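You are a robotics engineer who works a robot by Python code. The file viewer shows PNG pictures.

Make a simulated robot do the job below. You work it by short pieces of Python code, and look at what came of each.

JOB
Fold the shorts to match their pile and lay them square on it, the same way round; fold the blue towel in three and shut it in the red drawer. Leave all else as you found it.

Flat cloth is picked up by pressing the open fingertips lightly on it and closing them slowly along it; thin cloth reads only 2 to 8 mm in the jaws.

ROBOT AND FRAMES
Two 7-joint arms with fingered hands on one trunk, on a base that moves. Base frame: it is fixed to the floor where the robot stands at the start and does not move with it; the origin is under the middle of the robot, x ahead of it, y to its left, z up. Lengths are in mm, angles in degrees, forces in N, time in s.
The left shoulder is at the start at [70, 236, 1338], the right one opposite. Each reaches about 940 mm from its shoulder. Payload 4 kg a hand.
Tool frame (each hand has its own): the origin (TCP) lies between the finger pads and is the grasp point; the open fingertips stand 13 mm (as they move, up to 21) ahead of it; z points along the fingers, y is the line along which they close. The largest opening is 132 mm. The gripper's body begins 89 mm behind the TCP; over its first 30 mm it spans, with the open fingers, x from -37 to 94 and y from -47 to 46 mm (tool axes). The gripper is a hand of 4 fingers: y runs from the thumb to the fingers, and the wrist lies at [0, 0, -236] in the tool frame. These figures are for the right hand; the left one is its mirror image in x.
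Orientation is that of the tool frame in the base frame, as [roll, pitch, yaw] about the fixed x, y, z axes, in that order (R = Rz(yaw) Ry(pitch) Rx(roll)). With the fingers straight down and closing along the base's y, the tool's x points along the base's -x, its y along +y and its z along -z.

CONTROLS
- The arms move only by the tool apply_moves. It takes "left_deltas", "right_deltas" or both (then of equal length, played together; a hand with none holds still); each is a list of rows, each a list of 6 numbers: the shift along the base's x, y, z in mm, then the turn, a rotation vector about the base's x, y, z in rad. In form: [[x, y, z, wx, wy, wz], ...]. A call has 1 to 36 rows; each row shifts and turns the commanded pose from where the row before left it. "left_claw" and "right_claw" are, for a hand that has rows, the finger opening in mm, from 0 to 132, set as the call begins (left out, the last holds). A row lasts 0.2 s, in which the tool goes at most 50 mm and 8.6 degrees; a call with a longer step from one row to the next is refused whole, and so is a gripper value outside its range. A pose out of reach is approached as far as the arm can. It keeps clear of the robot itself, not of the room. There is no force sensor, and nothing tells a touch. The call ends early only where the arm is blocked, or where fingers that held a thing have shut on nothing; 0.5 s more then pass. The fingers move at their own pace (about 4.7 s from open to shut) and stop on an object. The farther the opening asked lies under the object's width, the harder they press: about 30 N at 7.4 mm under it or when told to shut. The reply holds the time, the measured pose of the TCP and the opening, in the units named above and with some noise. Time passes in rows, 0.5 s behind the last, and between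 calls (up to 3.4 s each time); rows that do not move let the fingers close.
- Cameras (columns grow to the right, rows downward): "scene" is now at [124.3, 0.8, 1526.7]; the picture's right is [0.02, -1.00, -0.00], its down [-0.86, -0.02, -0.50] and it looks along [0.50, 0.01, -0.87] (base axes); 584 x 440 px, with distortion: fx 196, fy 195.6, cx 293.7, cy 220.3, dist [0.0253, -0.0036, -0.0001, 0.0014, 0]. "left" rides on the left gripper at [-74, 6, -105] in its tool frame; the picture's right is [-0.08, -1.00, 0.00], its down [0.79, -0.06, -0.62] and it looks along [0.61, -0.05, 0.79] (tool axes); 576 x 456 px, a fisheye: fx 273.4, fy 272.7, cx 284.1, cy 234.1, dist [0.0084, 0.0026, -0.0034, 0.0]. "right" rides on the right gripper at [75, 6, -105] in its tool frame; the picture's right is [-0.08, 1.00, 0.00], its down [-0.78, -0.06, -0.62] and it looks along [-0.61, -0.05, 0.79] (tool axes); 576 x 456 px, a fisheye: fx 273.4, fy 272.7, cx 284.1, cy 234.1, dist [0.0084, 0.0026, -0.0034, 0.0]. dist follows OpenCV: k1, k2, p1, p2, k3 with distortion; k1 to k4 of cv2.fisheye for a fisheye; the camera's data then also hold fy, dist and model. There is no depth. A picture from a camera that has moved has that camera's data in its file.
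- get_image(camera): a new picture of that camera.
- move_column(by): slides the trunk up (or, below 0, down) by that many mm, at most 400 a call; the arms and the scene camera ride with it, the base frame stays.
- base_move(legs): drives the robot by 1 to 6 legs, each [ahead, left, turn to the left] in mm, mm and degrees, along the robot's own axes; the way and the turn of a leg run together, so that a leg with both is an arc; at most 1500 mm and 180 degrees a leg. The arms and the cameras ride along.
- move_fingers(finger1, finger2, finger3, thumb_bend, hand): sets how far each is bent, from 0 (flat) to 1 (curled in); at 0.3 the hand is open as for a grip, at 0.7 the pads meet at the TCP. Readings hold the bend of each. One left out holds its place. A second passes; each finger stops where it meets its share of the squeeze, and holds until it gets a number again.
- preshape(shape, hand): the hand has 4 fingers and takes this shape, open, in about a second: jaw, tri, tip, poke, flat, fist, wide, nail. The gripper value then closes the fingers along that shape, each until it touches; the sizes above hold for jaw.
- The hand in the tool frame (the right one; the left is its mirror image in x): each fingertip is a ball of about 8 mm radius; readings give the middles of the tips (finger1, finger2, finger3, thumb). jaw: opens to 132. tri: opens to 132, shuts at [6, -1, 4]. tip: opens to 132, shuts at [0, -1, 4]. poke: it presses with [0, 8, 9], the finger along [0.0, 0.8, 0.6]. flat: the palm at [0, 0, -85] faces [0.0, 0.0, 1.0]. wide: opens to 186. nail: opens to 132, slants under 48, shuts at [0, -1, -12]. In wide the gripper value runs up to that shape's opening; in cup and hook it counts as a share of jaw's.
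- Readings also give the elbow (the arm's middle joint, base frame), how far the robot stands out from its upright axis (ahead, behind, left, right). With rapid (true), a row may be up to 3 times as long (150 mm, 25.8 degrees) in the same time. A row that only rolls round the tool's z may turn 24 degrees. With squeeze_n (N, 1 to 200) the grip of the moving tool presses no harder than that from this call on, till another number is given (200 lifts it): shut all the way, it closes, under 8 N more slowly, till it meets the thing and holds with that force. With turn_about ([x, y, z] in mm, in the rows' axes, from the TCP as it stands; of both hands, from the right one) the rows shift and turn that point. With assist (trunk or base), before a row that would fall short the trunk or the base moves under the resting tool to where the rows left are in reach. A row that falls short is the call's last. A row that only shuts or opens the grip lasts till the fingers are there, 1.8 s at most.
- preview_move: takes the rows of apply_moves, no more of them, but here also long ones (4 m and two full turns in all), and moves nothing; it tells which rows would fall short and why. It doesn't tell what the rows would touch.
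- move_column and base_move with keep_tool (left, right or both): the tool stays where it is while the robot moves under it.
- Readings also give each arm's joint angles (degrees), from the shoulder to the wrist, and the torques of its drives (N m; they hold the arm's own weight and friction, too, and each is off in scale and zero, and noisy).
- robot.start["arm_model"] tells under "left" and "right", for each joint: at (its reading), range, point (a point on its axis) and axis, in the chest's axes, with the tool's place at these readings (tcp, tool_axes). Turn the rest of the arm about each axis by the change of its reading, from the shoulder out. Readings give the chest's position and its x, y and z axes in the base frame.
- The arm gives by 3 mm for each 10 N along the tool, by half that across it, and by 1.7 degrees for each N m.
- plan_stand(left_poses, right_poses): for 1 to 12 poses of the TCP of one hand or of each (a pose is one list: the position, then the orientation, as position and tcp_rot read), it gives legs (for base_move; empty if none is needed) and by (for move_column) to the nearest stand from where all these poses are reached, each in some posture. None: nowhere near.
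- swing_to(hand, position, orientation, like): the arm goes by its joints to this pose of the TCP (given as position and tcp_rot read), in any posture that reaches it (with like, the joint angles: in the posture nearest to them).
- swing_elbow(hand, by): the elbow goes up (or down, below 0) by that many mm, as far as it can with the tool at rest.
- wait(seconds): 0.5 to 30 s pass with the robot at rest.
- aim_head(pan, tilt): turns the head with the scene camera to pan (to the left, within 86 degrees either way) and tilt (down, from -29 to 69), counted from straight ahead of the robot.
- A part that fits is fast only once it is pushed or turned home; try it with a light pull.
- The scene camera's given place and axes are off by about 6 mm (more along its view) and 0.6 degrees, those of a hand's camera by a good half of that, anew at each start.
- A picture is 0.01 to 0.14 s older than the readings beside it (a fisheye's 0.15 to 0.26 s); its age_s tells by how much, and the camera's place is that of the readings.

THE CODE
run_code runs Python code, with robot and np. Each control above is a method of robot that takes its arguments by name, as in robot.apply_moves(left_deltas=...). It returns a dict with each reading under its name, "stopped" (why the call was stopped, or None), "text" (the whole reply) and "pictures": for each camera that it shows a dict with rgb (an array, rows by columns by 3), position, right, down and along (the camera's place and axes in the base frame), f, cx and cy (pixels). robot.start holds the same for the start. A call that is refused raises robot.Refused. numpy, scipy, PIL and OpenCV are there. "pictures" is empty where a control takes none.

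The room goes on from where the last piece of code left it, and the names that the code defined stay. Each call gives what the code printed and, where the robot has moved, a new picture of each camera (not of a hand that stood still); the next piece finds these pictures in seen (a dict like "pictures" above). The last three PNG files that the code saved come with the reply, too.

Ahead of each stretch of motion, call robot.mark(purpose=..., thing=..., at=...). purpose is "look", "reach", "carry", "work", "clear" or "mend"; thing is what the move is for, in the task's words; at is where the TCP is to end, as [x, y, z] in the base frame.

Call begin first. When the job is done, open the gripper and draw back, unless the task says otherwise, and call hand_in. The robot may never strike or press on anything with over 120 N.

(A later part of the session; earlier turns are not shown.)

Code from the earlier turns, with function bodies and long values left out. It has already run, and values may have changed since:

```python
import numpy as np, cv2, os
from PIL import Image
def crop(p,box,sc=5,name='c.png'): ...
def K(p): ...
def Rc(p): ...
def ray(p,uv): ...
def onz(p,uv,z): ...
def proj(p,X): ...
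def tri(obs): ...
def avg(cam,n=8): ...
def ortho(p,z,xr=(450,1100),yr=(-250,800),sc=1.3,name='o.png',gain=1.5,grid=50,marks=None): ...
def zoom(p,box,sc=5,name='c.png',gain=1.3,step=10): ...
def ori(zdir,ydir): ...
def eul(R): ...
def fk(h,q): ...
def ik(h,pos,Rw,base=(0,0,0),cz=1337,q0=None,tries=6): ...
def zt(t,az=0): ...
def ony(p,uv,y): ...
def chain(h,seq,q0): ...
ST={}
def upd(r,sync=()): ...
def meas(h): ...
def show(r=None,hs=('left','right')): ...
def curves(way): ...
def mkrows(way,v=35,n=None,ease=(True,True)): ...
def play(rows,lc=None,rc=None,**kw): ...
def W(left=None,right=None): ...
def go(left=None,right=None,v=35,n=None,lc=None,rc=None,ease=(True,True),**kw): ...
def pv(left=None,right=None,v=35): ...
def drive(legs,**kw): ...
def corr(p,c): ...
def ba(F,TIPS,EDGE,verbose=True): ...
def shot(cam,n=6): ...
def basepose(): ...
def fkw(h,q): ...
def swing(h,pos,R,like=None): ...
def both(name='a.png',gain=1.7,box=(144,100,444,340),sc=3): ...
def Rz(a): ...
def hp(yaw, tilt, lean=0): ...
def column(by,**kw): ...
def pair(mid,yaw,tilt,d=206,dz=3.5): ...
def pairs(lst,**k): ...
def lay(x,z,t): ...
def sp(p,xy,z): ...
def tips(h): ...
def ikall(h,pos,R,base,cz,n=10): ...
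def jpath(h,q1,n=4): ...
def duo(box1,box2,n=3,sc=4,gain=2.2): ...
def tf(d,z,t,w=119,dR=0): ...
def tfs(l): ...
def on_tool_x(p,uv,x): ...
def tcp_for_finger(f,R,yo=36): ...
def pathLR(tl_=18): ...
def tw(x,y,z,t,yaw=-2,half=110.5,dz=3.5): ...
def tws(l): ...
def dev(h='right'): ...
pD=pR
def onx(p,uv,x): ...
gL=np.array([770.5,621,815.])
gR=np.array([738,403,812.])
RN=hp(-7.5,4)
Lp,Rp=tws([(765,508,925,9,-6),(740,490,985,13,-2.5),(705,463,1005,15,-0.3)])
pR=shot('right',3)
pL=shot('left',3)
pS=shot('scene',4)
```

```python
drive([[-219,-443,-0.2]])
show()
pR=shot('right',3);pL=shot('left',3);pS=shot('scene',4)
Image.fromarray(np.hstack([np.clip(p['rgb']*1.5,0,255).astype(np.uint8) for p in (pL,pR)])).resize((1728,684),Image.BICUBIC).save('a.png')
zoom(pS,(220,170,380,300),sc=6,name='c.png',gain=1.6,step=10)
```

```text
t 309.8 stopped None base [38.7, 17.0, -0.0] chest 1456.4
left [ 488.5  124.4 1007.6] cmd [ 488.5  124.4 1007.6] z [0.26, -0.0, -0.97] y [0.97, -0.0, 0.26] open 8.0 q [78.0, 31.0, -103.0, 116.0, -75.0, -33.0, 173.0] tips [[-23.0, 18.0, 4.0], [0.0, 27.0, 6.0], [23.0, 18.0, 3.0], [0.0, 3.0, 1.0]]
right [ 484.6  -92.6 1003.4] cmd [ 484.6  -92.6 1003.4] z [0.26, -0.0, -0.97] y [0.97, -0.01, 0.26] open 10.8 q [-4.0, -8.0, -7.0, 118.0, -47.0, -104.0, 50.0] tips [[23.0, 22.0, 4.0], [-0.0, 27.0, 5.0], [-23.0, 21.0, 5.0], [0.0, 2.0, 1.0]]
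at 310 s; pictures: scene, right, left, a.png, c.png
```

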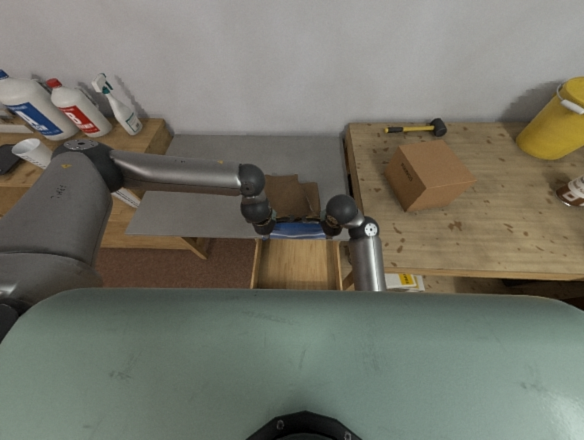

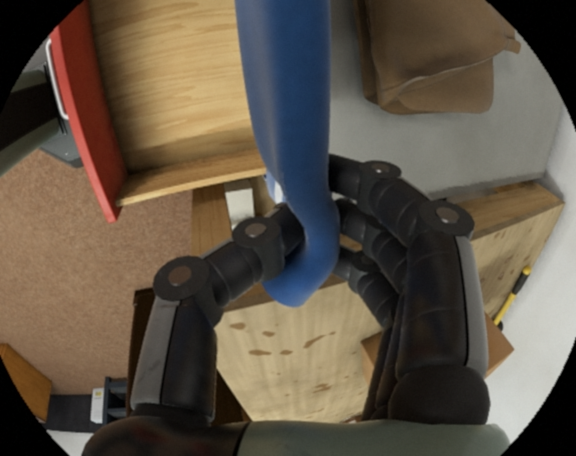

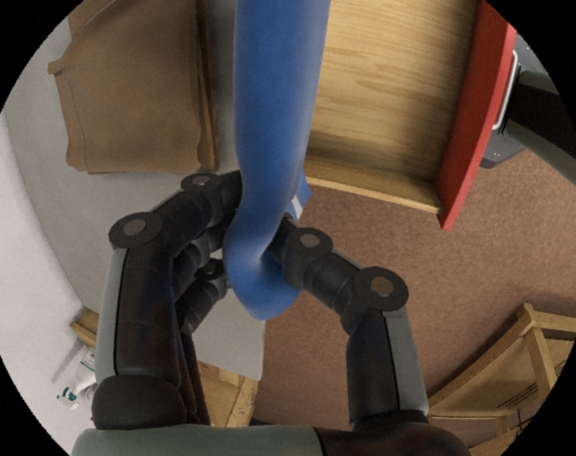

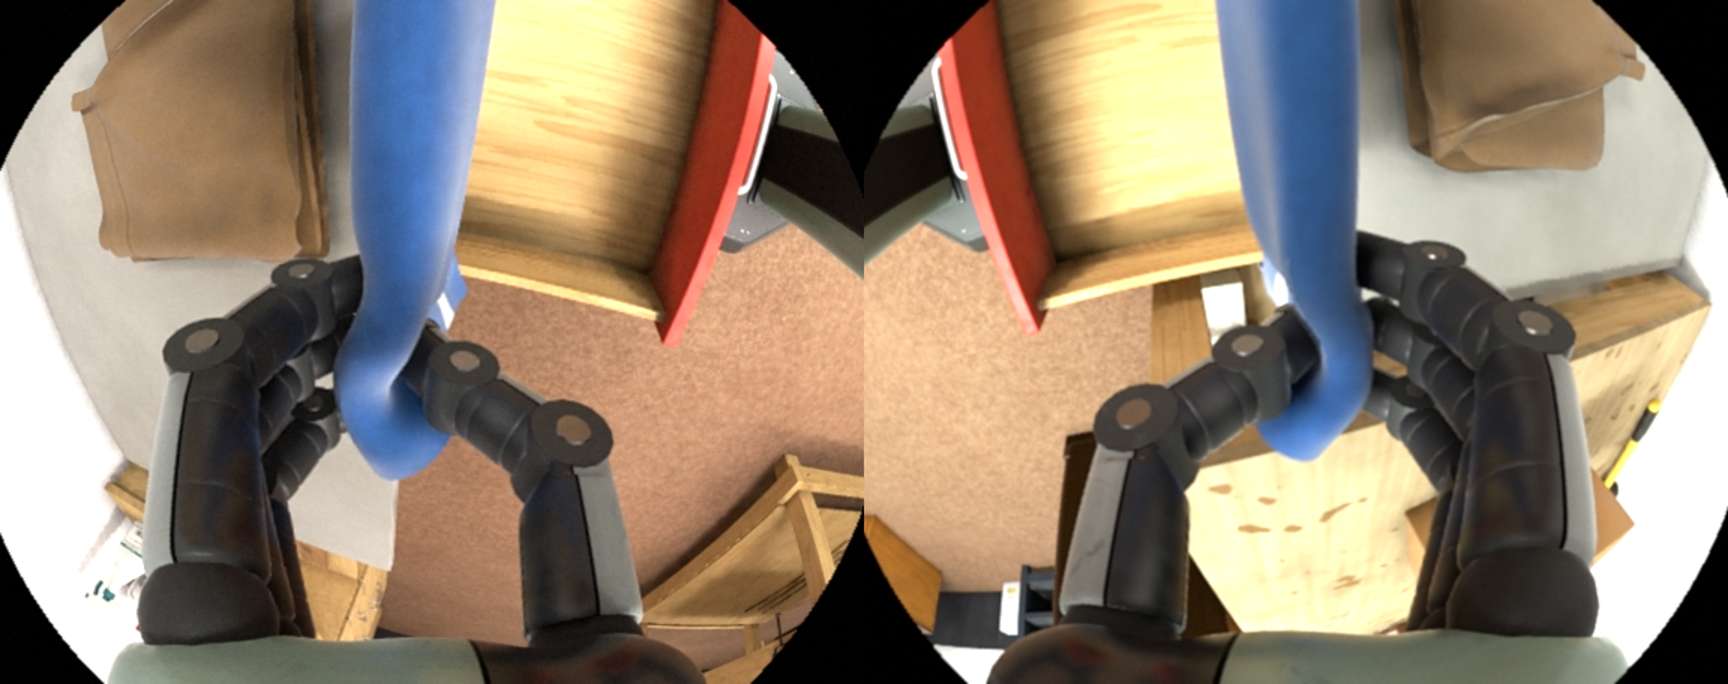

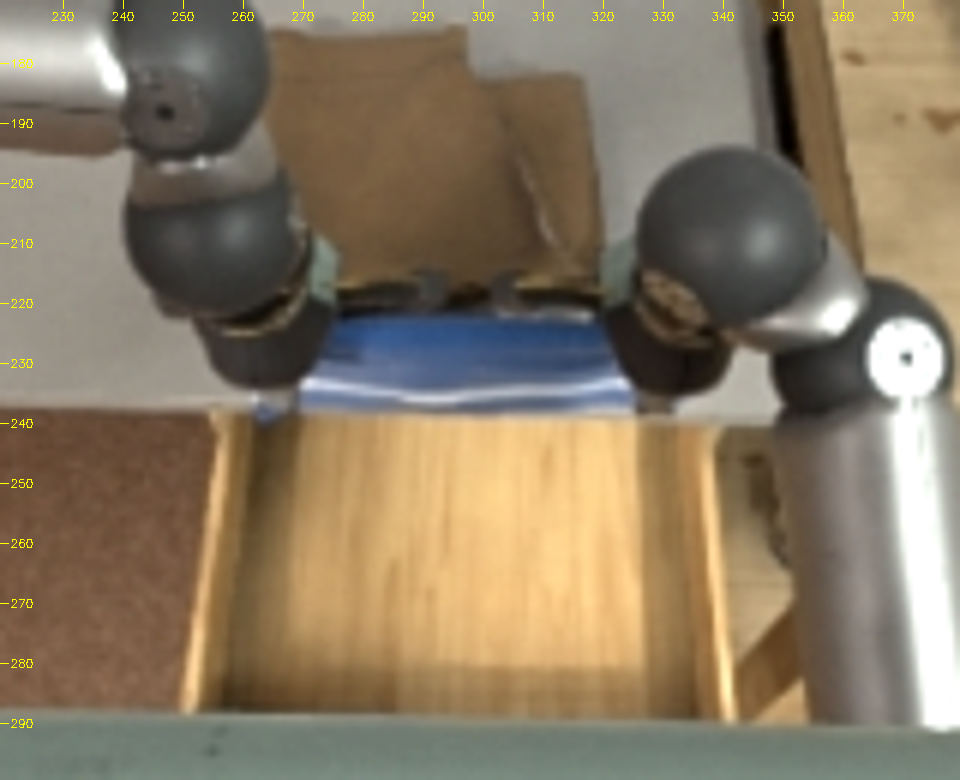

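```python
print(tri([(pD,(202,286)),(pR,(127,173))]),tri([(pD,(136,38)),(pL,(433,181))]))
print(tri([(pD,(210,349)),(pR,(117,218))]),tri([(pD,(96,3)),(pL,(443,228))]))
Y=20;yw=-0.5
A=[(482,Y,900,18,yw,110),(482,Y,815,20,yw,110),(487,Y,775,20,yw,110)]
B=[(470,Y,756,18,yw,110),(440,Y,733,13,yw,110),(410,Y,706,6,yw,110),(392,Y,690,1,yw,110),(386,Y,681,-2,yw,110)]
Lp,Rp=tws(A+B);pv(Lp,Rp,v=25)
```

```text
(array([ 301.4, -160.4,  669.9]), [array([-0.9,  0.6]), array([ 0.9, -0.6])]) (array([301.4, 214.2, 648.1]), [array([-0.4,  0.4]), array([-0.3,  0.1])])
(array([ 301.6, -184.1,  777. ]), [array([ 0.1, -0. ]), array([-0.1,  0. ])]) (array([300.8, 238.3, 764.7]), [array([ 0.7, -0.7]), array([ 0.5, -0.1])])
17 rows: every row is in reach
left fingertips at the last pose, as now bent (base frame): [[403.0, 107.0, 678.0], [413.0, 130.0, 676.0], [405.0, 153.0, 679.0], [390.0, 130.0, 681.0]]
right fingertips at the last pose, as now bent (base frame): [[408.0, -67.0, 675.0], [413.0, -90.0, 673.0], [406.0, -113.0, 675.0], [388.0, -90.0, 678.0]]
at 310 s; pictures: scene
```

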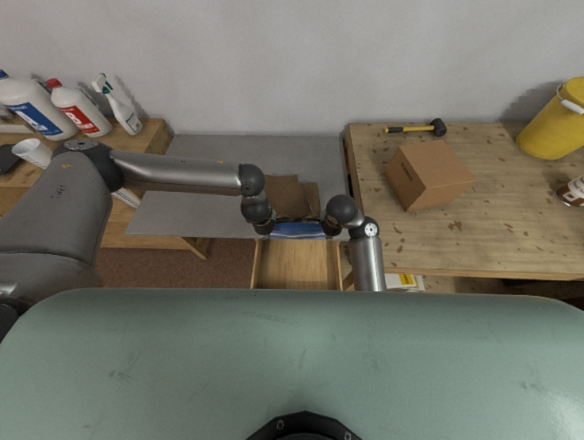

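```python
robot.mark(purpose='carry',thing='folded blue towel into the red drawer',at=[386,-90,679])
Lp,Rp=tws([(482,Y,900,18,yw,110),(482,Y,820,20,yw,110),(485,Y,785,20,yw,110)])
go(Lp,Rp,v=28)
show()
pR2=shot('right',3);pL2=shot('left',3);pS=shot('scene',4)
Image.fromarray(np.hstack([np.clip(p['rgb']*1.5,0,255).astype(np.uint8) for p in (pL2,pR2)])).resize((1728,684),Image.BICUBIC).save('a.png')
zoom(pS,(220,190,380,300),sc=6,name='c.png',gain=1.6,step=10)
```

```text
t 312.3 stopped None base [38.7, 17.0, -0.0] chest 1456.2
left [486.6 129.3 786.7] cmd [486.  130.  786.8] z [0.34, -0.0, -0.94] y [0.94, -0.01, 0.34] open 8.2 q [58.0, 24.0, -119.0, 87.0, -32.0, -43.0, 141.0] tips [[-23.0, 18.0, 4.0], [0.0, 27.0, 6.0], [23.0, 18.0, 3.0], [0.0, 3.0, 1.0]]
right [484.3 -88.1 784.2] cmd [484.  -90.  783.2] z [0.34, -0.01, -0.94] y [0.94, -0.01, 0.34] open 10.7 q [13.0, 26.0, -59.0, 87.0, -14.0, -61.0, 75.0] tips [[23.0, 22.0, 4.0], [0.0, 28.0, 6.0], [-23.0, 21.0, 5.0], [-0.0, 3.0, 1.0]]
at 313 s; pictures: scene, right, left, a.png, c.png
```

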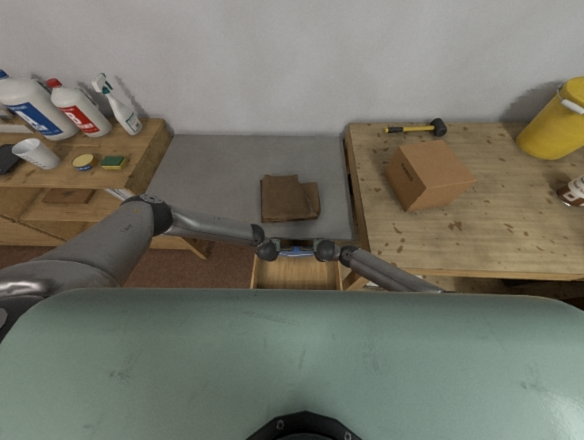

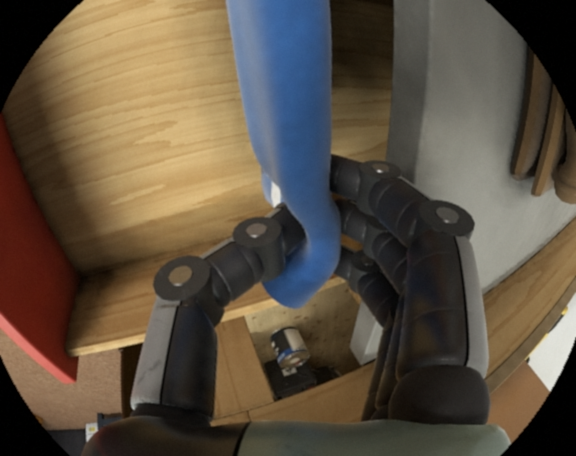

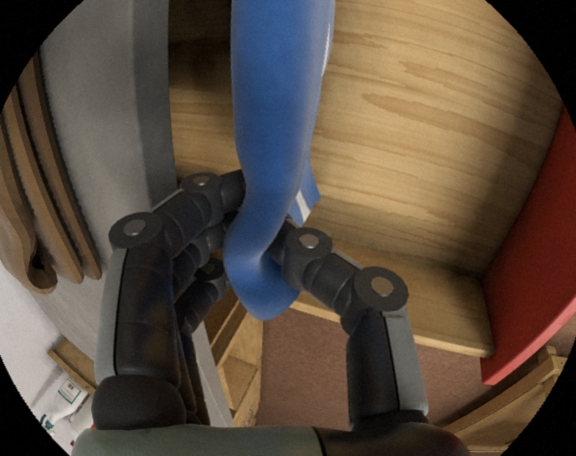

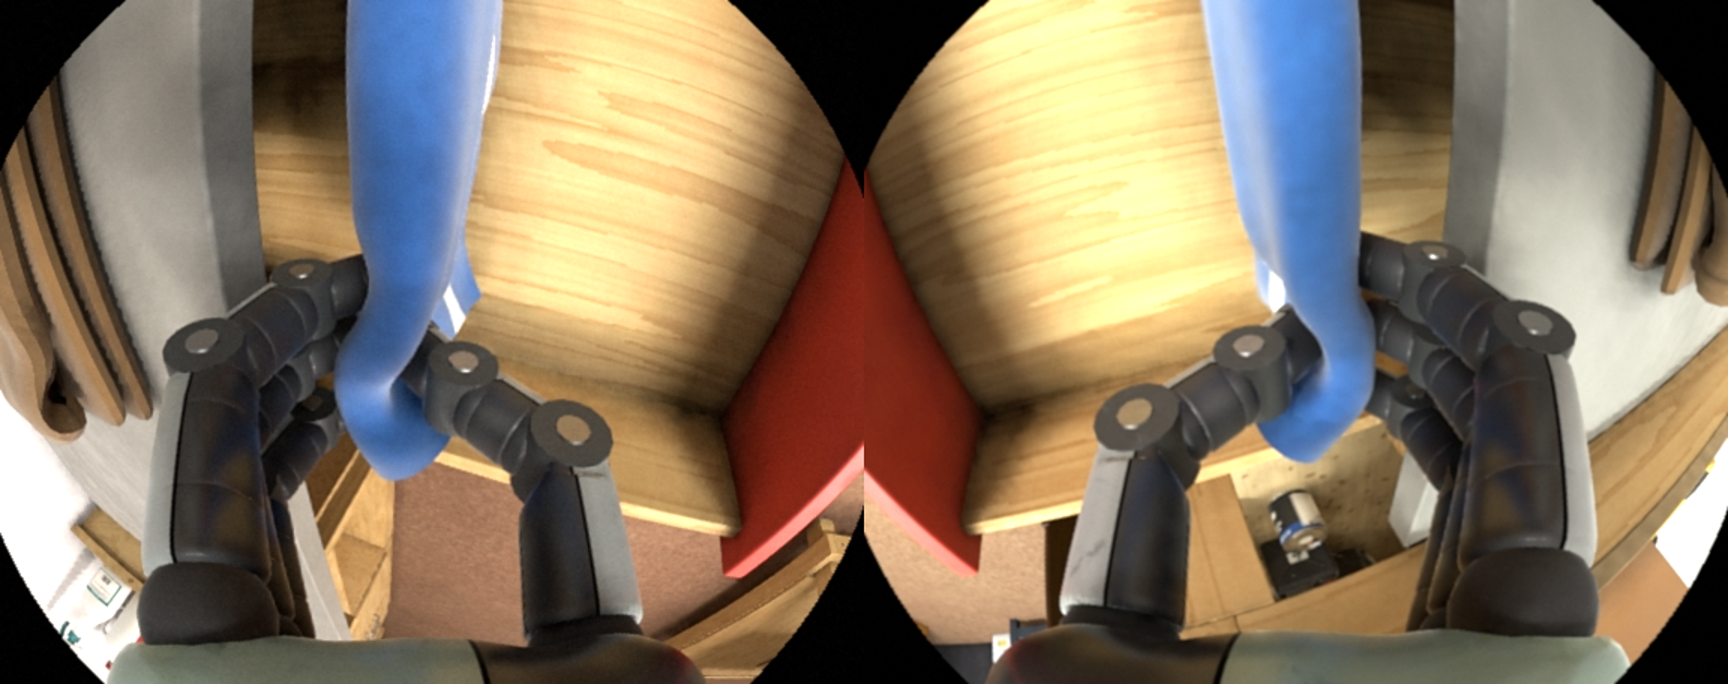

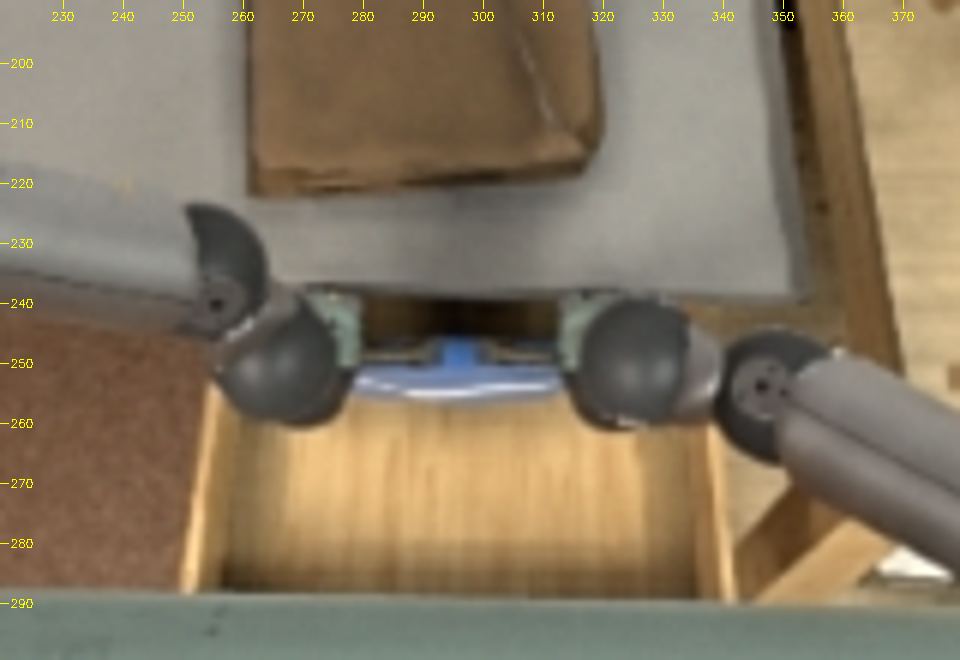

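```python
print(tri([(pR2,(80,276)),(pR,(127,173))]),tri([(pL2,(482,277)),(pL,(433,181))]))
print(tri([(pR2,(75,382)),(pR,(117,218))]),tri([(pL2,(485,382)),(pL,(443,228))]))
print(onx(pR2,[(80,276),(40,210),(10,140)],301).round().tolist(),onx(pL2,[(482,277),(525,205),(560,115)],303).round().tolist())
print(onz(pR2,[(429,60),(420,150)],798).round().tolist(),onz(pL2,[(132,60),(145,170)],798).round().tolist())
```

```text
(array([ 302.9, -162. ,  672.6]), [array([-2.8, -0.7]), array([1.6, 0.7])]) (array([311.7, 204.7, 675.6]), [array([ 1. , -0.3]), array([-0.6,  0.3])])
(array([ 302.3, -185.2,  776.3]), [array([-1.4, -0.2]), array([0.8, 0.3])]) (array([307.4, 233.2, 775.4]), [array([ 1. , -0.2]), array([-0.5,  0.2])])
[[301.0, -168.0, 667.0], [301.0, -87.0, 667.0], [301.0, -19.0, 667.0]] [[303.0, 216.0, 662.0], [303.0, 124.0, 665.0], [303.0, 37.0, 665.0]]
[[547.0, -14.0, 798.0], [548.0, -56.0, 798.0]] [[557.0, 51.0, 798.0], [557.0, 105.0, 798.0]]
at 313 s; pictures: none, as the robot has not moved
```

```python
B=[(484,Y,777,20,yw,110),(466,Y,765,18,yw,110),(438,Y,746,13,yw,110),(409,Y,720,6,yw,110),(392,Y,704,1,yw,110),(388,Y,697,-1,yw,110)]
Lp,Rp=tws(B)
go(Lp,Rp,v=16)
show()
pR2=shot('right',3);pL2=shot('left',3);pS=shot('scene',4)
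Image.fromarray(np.hstack([np.clip(p['rgb']*1.7,0,255).astype(np.uint8) for p in (pL2,pR2)])).resize((1728,684),Image.BICUBIC).save('a.png')
zoom(pS,(220,190,380,300),sc=6,name='c.png',gain=1.6,step=10)
```

```text
t 315.4 stopped None base [38.7, 17.0, -0.0] chest 1456.0
left [388.9 129.1 698.8] cmd [389.  130.  698.8] z [-0.01, -0.0, -1.0] y [1.0, -0.01, -0.01] open 7.6 q [48.0, 17.0, -118.0, 69.0, -39.0, -23.0, 141.0] tips [[-23.0, 15.0, 4.0], [-0.0, 25.0, 5.0], [22.0, 15.0, 3.0], [0.0, 3.0, 1.0]]
right [386.6 -88.1 695.5] cmd [387.  -90.  695.2] z [-0.02, 0.0, -1.0] y [1.0, -0.01, -0.02] open 10.2 q [8.0, 16.0, -46.0, 68.0, -35.0, -59.0, 77.0] tips [[24.0, 21.0, 4.0], [0.0, 27.0, 5.0], [-23.0, 21.0, 5.0], [0.0, 2.0, 1.0]]
at 315 s; pictures: scene, right, left, a.png, c.png
```

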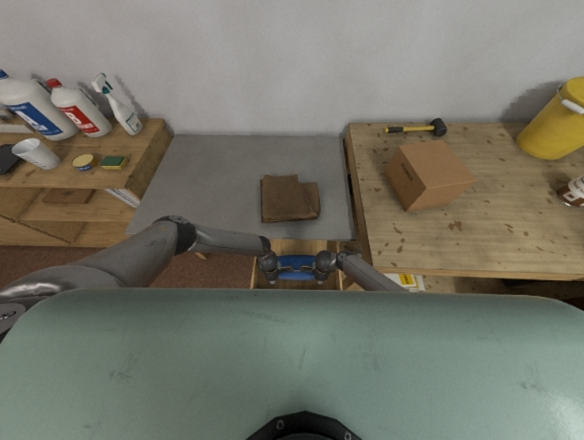

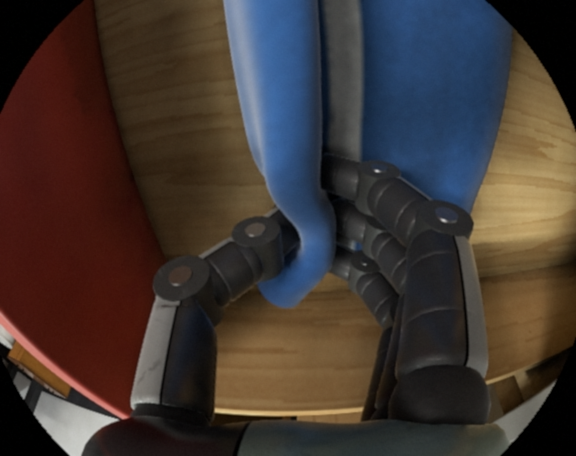

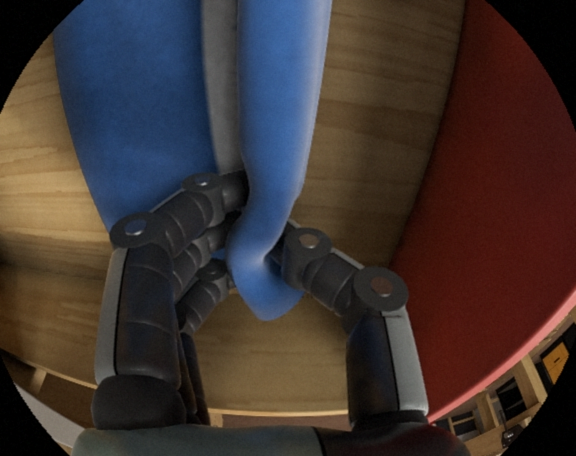

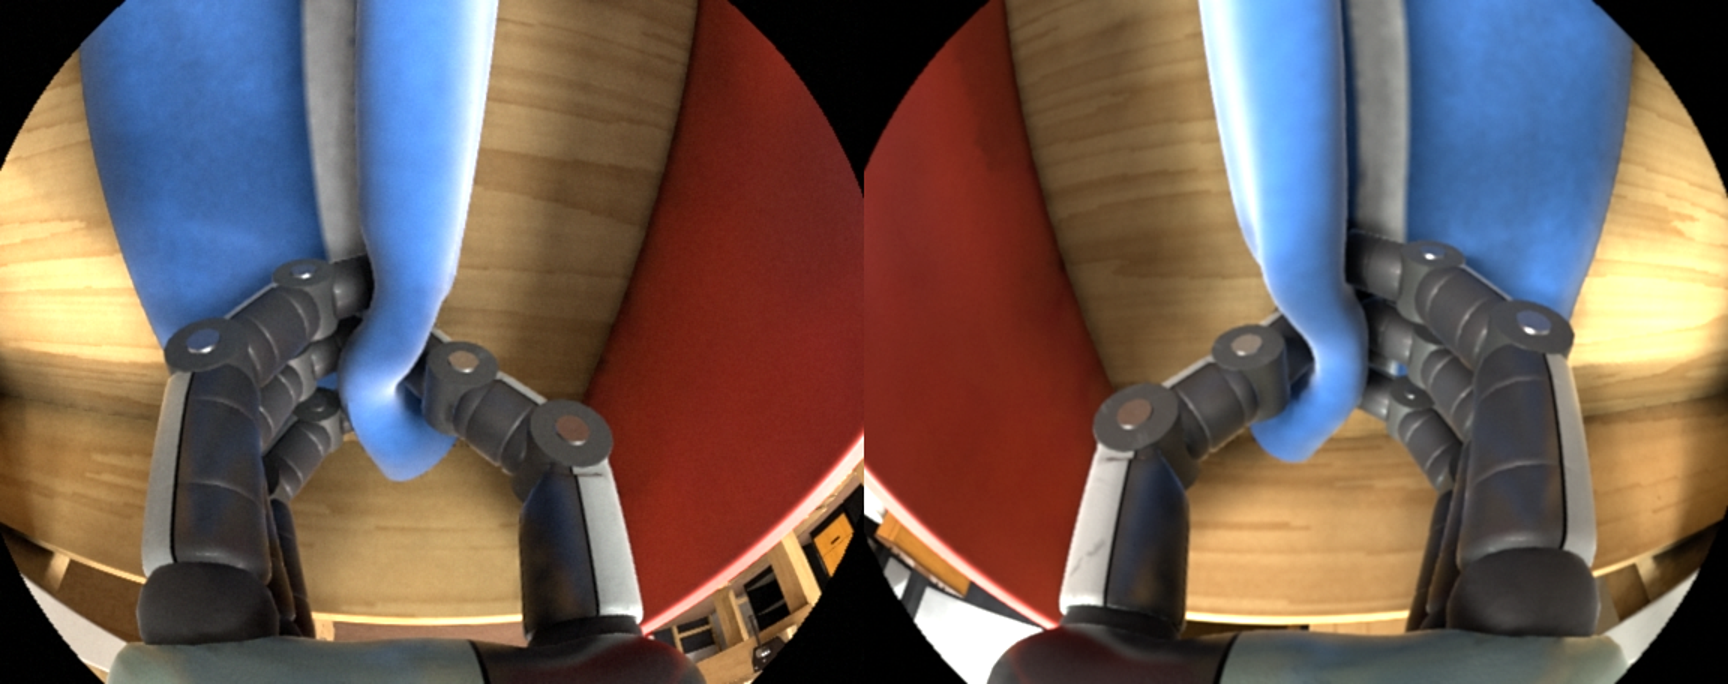

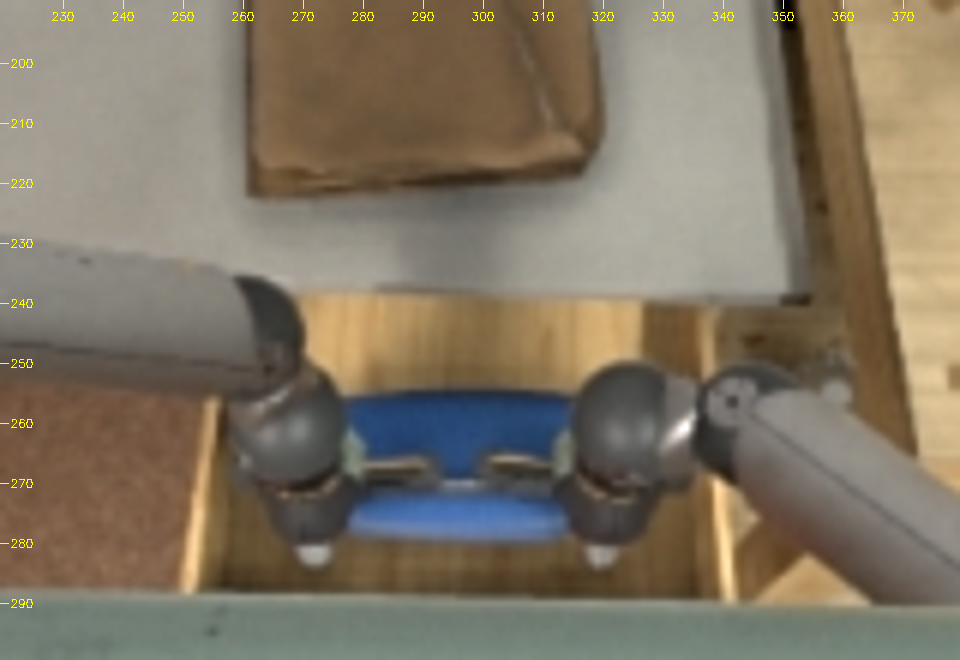

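```python
print(onx(pR2,[(130,193),(100,50),(163,258)],301).round().tolist(),onx(pL2,[(425,175),(462,40),(391,260)],306).round().tolist())
Lp,Rp=tws([(390,Y,688,-1,yw,110)])
go(Lp,Rp,n=3)
show()
```

```text
[[301.0, -72.0, 677.0], [301.0, 9.0, 668.0], [301.0, -127.0, 671.0]] [[306.0, 106.0, 666.0], [306.0, 25.0, 669.0], [306.0, 176.0, 663.0]]
t 316.5 stopped None base [38.7, 17.0, -0.0] chest 1456.1
left [390.7 128.8 690.8] cmd [391.  130.  689.8] z [-0.01, -0.01, -1.0] y [1.0, -0.01, -0.01] open 7.6 q [48.0, 16.0, -118.0, 66.0, -38.0, -22.0, 140.0] tips [[-22.0, 15.0, 3.0], [-0.0, 25.0, 5.0], [22.0, 15.0, 3.0], [0.0, 3.0, 1.0]]
right [389.4 -88.3 687.5] cmd [389.  -90.  686.2] z [-0.01, 0.0, -1.0] y [1.0, -0.01, -0.01] open 10.2 q [9.0, 15.0, -47.0, 66.0, -34.0, -57.0, 76.0] tips [[24.0, 21.0, 4.0], [0.0, 27.0, 5.0], [-23.0, 21.0, 5.0], [0.0, 2.0, 1.0]]
at 316 s; pictures: scene, right, left
```

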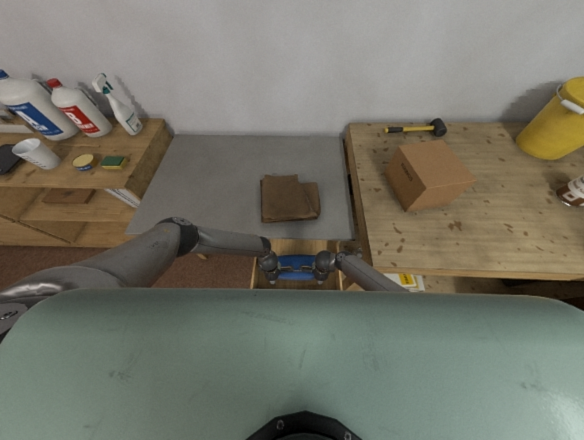

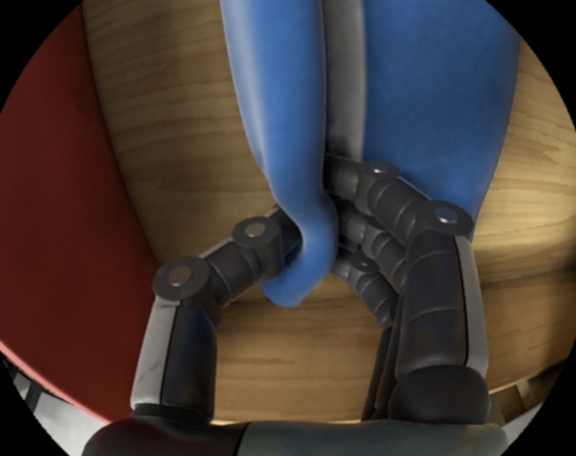

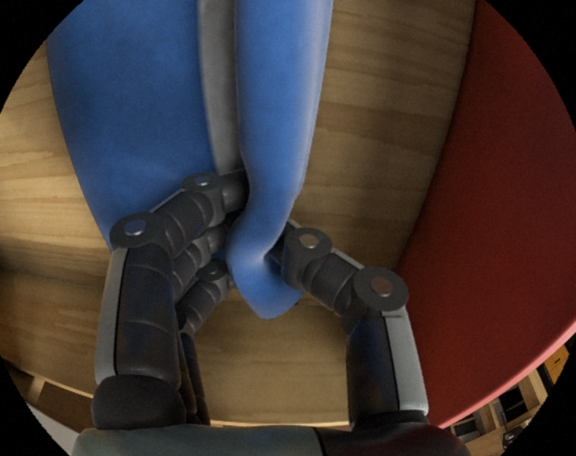

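```python
robot.mark(purpose='clear',thing='blue towel in the drawer',at=[400,-90,800])
Lp,Rp=tws([(397,Y,690,-1,yw,110)])
go(Lp,Rp,n=11,lc=68,rc=68)
show()
pR2=shot('right',3);pL2=shot('left',3)
Image.fromarray(np.hstack([np.clip(p['rgb']*1.7,0,255).astype(np.uint8) for p in (pL2,pR2)])).resize((1728,684),Image.BICUBIC).save('a.png')
```

```text
t 320.5 stopped None base [38.7, 17.0, -0.0] chest 1456.0
left [398.2 130.2 692. ] cmd [398.  130.  691.8] z [-0.01, -0.0, -1.0] y [1.0, -0.01, -0.01] open 67.7 q [48.0, 16.0, -117.0, 66.0, -39.0, -22.0, 139.0] tips [[-24.0, 42.0, 5.0], [0.0, 41.0, 5.0], [23.0, 43.0, 5.0], [0.0, -44.0, 3.0]]
right [396.7 -90.  688.5] cmd [396.  -90.  688.2] z [-0.02, 0.0, -1.0] y [1.0, -0.01, -0.02] open 68.6 q [10.0, 14.0, -46.0, 65.0, -34.0, -57.0, 76.0] tips [[22.0, 42.0, 5.0], [-0.0, 42.0, 5.0], [-22.0, 42.0, 4.0], [-0.0, -44.0, 4.0]]
at 321 s; pictures: scene, right, left, a.png
```

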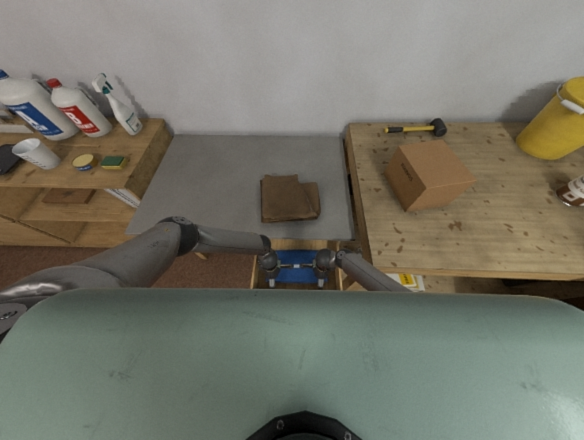

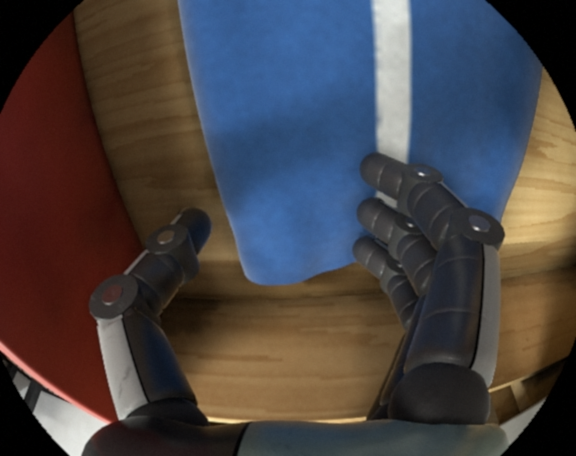

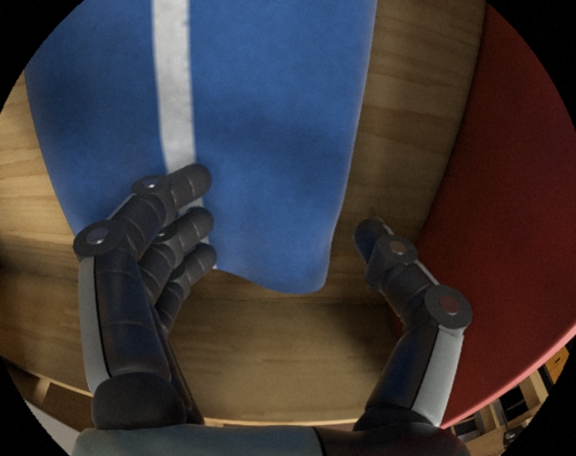

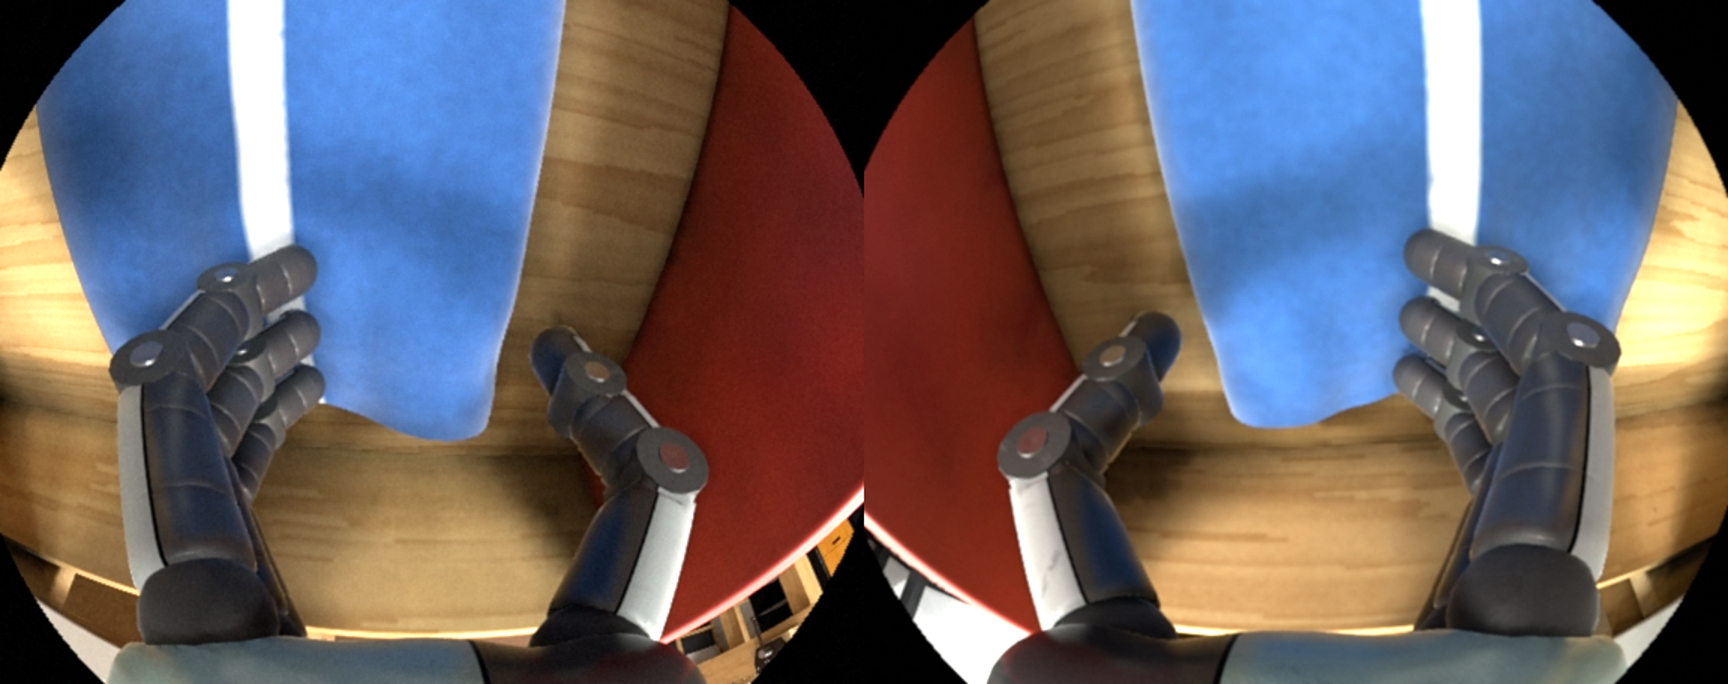

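```python
Lp,Rp=tws([(398,Y,740,0,yw,110),(385,Y,825,6,yw,114)])
go(Lp,Rp,v=28)
show()
pR2=shot('right',4);pL2=shot('left',4);pS=shot('scene',6)
ortho(pL2,678,xr=(290,600),yr=(-190,240),sc=2.2,name='a.png',gain=1.6)
ortho(pR2,678,xr=(290,600),yr=(-190,240),sc=2.2,name='b.png',gain=1.6)
ortho(pS,678,xr=(290,600),yr=(-190,240),sc=2.2,name='o.png',gain=1.6)
```

```text
t 322.2 stopped None base [38.7, 17.0, -0.0] chest 1456.4
left [386.3 135.  826.2] cmd [386.  134.  826.8] z [0.11, 0.0, -0.99] y [0.99, -0.01, 0.11] open 67.9 q [59.0, 28.0, -114.0, 101.0, -52.0, -40.0, 156.0] tips [[-24.0, 42.0, 5.0], [0.0, 42.0, 6.0], [23.0, 43.0, 5.0], [0.0, -44.0, 3.0]]
right [385.2 -94.7 822.9] cmd [384.  -94.  823.2] z [0.1, -0.01, -0.99] y [0.99, -0.01, 0.1] open 68.5 q [-3.0, 18.0, -31.0, 99.0, -53.0, -77.0, 87.0] tips [[22.0, 42.0, 5.0], [-0.0, 42.0, 5.0], [-22.0, 42.0, 4.0], [-0.0, -44.0, 4.0]]
at 322 s; pictures: scene, right, left, a.png, b.png, o.png
```

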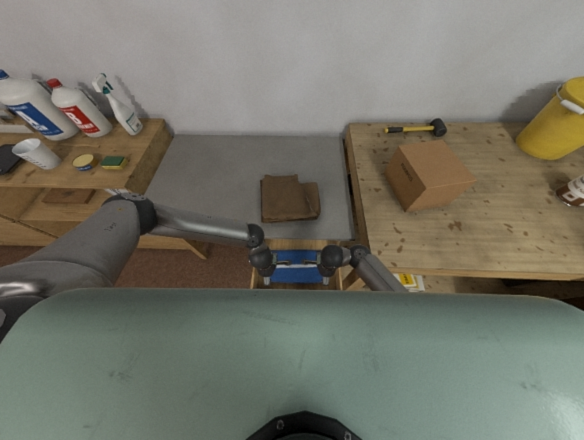

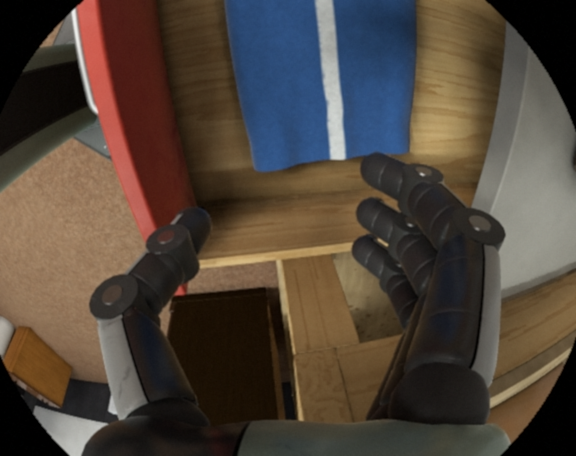

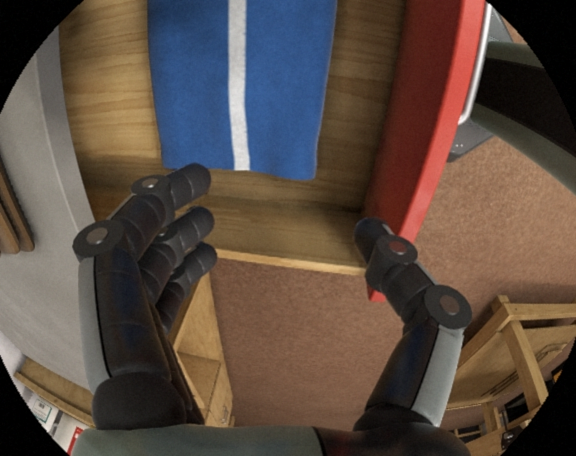

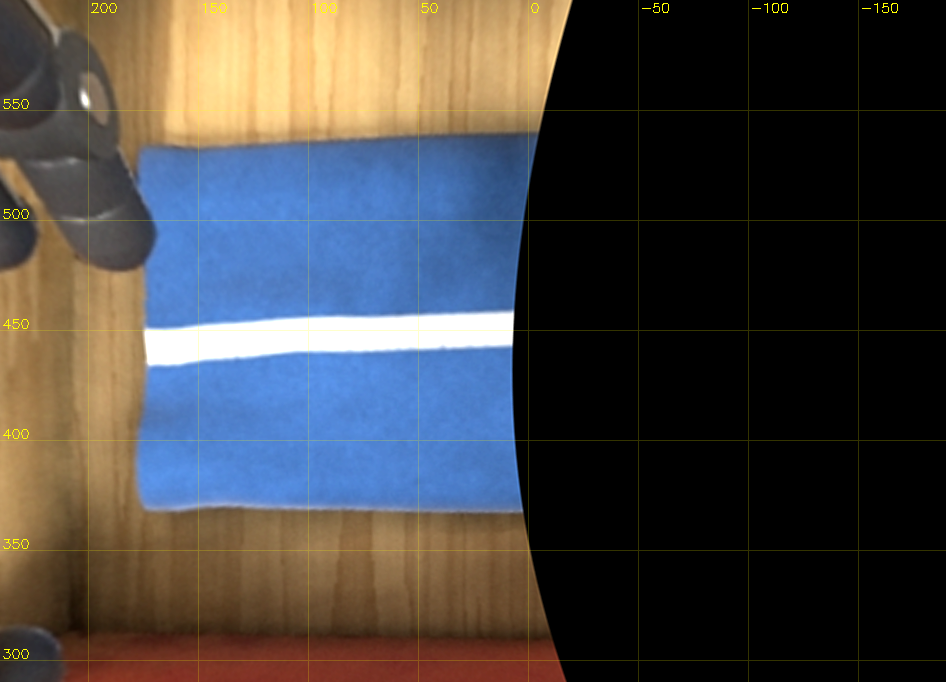

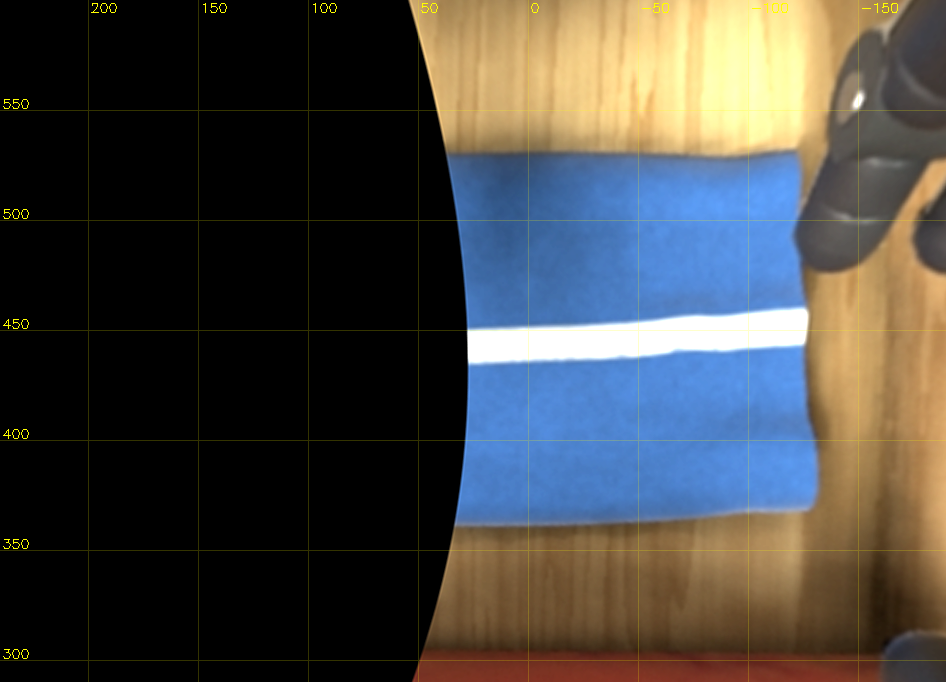

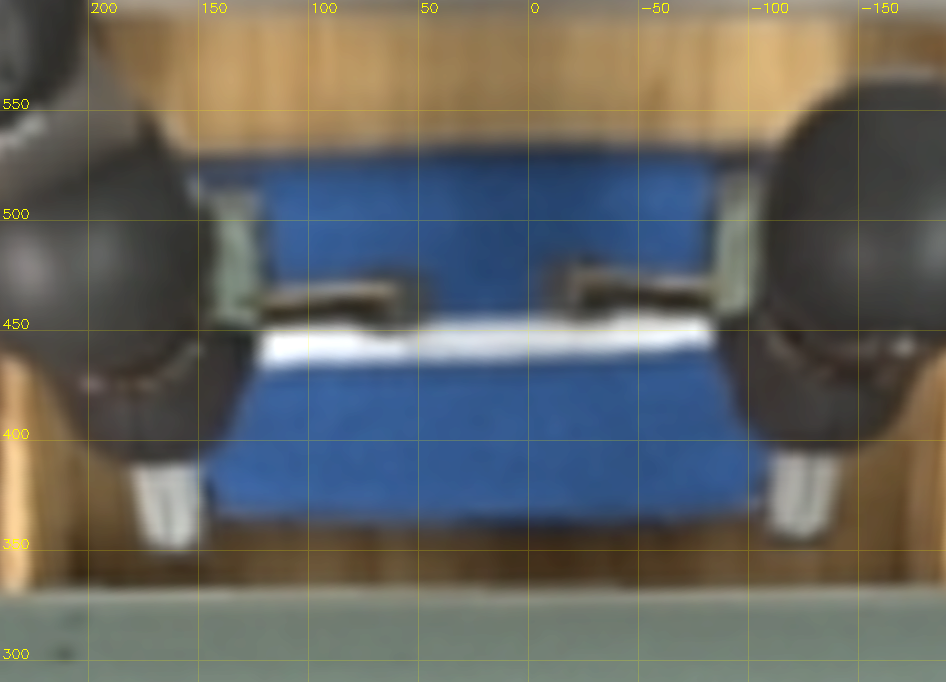

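```python
Rq=hp(-0.6,50)
Lp=[(np.array([375,175,850.]),hp(0,8)),(np.array([360,230,865.]),hp(0,10)),(np.array([350,275,870.]),hp(0,12)),(np.array([345,300,870.]),hp(0,12))]
Rp=[(np.array([275,-98,830.]),hp(0,25)),(np.array([222,-100,785.]),hp(0,42)),(np.array([225,-100,732.]),Rq),(np.array([255,-100,714.]),Rq)]
pv(Lp+[Lp[-1]],Rp+[(np.array([538,-103,714.]),Rq)])
```

```text
18 rows: right hand would fall short: row 7, 8 (row 7: the arm would meet the robot's body; short by 9.0 mm and 2.0 degrees; another posture of the arm reaches the last pose; with assist the robot looks for a place from which the rows are in reach)
left fingertips at the last pose, as now bent (base frame): [[387.0, 277.0, 873.0], [387.0, 300.0, 872.0], [387.0, 323.0, 873.0], [303.0, 300.0, 857.0]]
right fingertips at the last pose, as now bent (base frame): [[570.0, -80.0, 743.0], [570.0, -103.0, 743.0], [569.0, -126.0, 743.0], [514.0, -103.0, 678.0]]
at 322 s; pictures: scene
```

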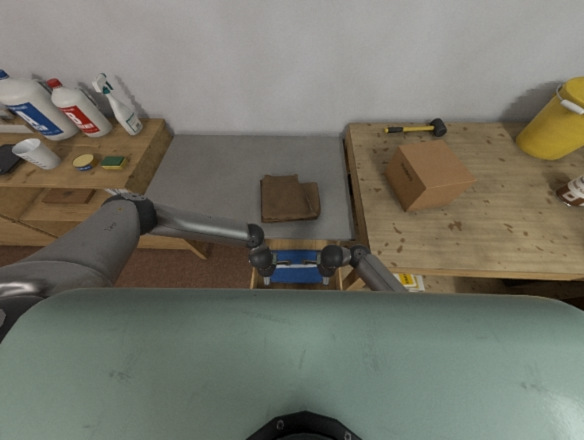

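```python
for yaw,t,y in [(15,48,-115),(10,45,-125),(20,50,-110)]:
    Rq=hp(yaw,t)
    Rp=[(np.array([280,y+5,830.]),hp(yaw*.5,25)),(np.array([228,y,787.]),hp(yaw,40)),(np.array([230,y,734.]),Rq),(np.array([252,y,714.]),Rq)]
    print(yaw,t,y);pv(Lp+[Lp[-1]],Rp+[(np.array([538,y-3,714.]),Rq)])
```

```text
15 48 -115
18 rows: every row is in reach
left fingertips at the last pose, as now bent (base frame): [[387.0, 277.0, 873.0], [387.0, 300.0, 872.0], [387.0, 323.0, 873.0], [303.0, 301.0, 857.0]]
right fingertips at the last pose, as now bent (base frame): [[564.0, -88.0, 742.0], [570.0, -110.0, 742.0], [575.0, -132.0, 742.0], [513.0, -125.0, 678.0]]
10 45 -125
18 rows: every row is in reach
left fingertips at the last pose, as now bent (base frame): [[387.0, 277.0, 873.0], [387.0, 300.0, 872.0], [387.0, 323.0, 873.0], [303.0, 300.0, 857.0]]
right fingertips at the last pose, as now bent (base frame): [[568.0, -100.0, 740.0], [571.0, -122.0, 740.0], [575.0, -145.0, 740.0], [511.0, -133.0, 680.0]]
20 50 -110
19 rows: every row is in reach
left fingertips at the last pose, as now bent (base frame): [[387.0, 277.0, 873.0], [387.0, 300.0, 872.0], [387.0, 323.0, 873.0], [303.0, 301.0, 857.0]]
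right fingertips at the last pose, as now bent (base frame): [[560.0, -81.0, 743.0], [568.0, -103.0, 743.0], [576.0, -124.0, 743.0], [515.0, -122.0, 678.0]]
at 322 s; pictures: scene
```

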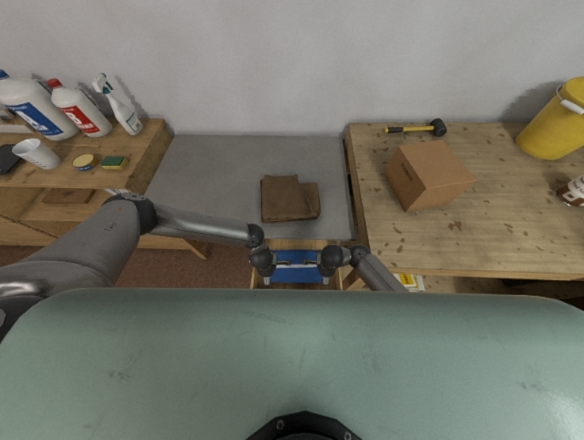

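```python
y=-120;Rq=hp(12,47)
Rp=[(np.array([280,y+5,830.]),hp(6,25)),(np.array([228,y,787.]),hp(12,40)),(np.array([230,y,734.]),Rq),(np.array([252,y,714.]),Rq)]
pv(Lp,Rp)
robot.mark(purpose='reach',thing='red drawer front',at=[268,y,714])
go(Lp,Rp,v=26,rc=0,squeeze_n=20)
show()
robot.mark(purpose='work',thing='red drawer, push shut',at=[535,y-3,714])
P=[(np.array([285,y,714.]),Rq),(np.array([515,y-2.5,714.]),hp(0,52))]
pv(right=P)
go(right=P,v=17)
show(hs=('right',));print(dev(),np.round(ST['right_joint torques'],1))
```

```text
10 rows: every row is in reach
left fingertips at the last pose, as now bent (base frame): [[387.0, 277.0, 873.0], [387.0, 300.0, 872.0], [387.0, 323.0, 873.0], [302.0, 301.0, 857.0]]
right fingertips at the last pose, as now bent (base frame): [[280.0, -91.0, 741.0], [284.0, -114.0, 741.0], [289.0, -136.0, 741.0], [226.0, -126.0, 679.0]]
t 325.5 stopped None base [38.7, 17.0, -0.0] chest 1455.6
left [344.8 300.8 870.1] cmd [345. 300. 870.] z [0.21, -0.0, -0.98] y [0.98, -0.0, 0.21] open 67.9 q [61.0, 63.0, -122.0, 120.0, -28.0, -45.0, 125.0] tips [[-24.0, 42.0, 5.0], [0.0, 42.0, 6.0], [23.0, 43.0, 5.0], [0.0, -44.0, 3.0]]
right [ 252.7 -119.6  713.9] cmd [ 252. -120.  714.] z [0.72, 0.15, -0.68] y [0.67, 0.14, 0.73] open 0.0 q [2.0, 27.0, -110.0, 69.0, 65.0, -28.0, 56.0] tips [[23.0, 6.0, 5.0], [-1.0, 6.0, 6.0], [-22.0, 3.0, 4.0], [0.0, -8.0, 4.0]]
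9 rows: every row is in reach
right fingertips at the last pose, as now bent (base frame): [[523.0, -100.0, 715.0], [524.0, -123.0, 715.0], [521.0, -146.0, 713.0], [514.0, -123.0, 705.0]]
t 329.3 stopped None base [38.7, 17.0, -0.0] chest 1456.4
right [ 514.6 -122.   713.5] cmd [ 515.  -122.5  714. ] z [0.79, 0.0, -0.62] y [0.62, -0.0, 0.79] open 0.0 q [18.0, 18.0, -94.0, 53.0, 42.0, -30.0, 70.0] tips [[23.0, 5.0, 3.0], [-0.0, 6.0, 4.0], [-23.0, 2.0, 4.0], [-0.0, -9.0, 3.0]]
[-0.4  0.5 -0.5] [14.4 -0.4  4.2  4.   2.1  0.4 -0. ]
at 329 s; pictures: scene, right, left
```

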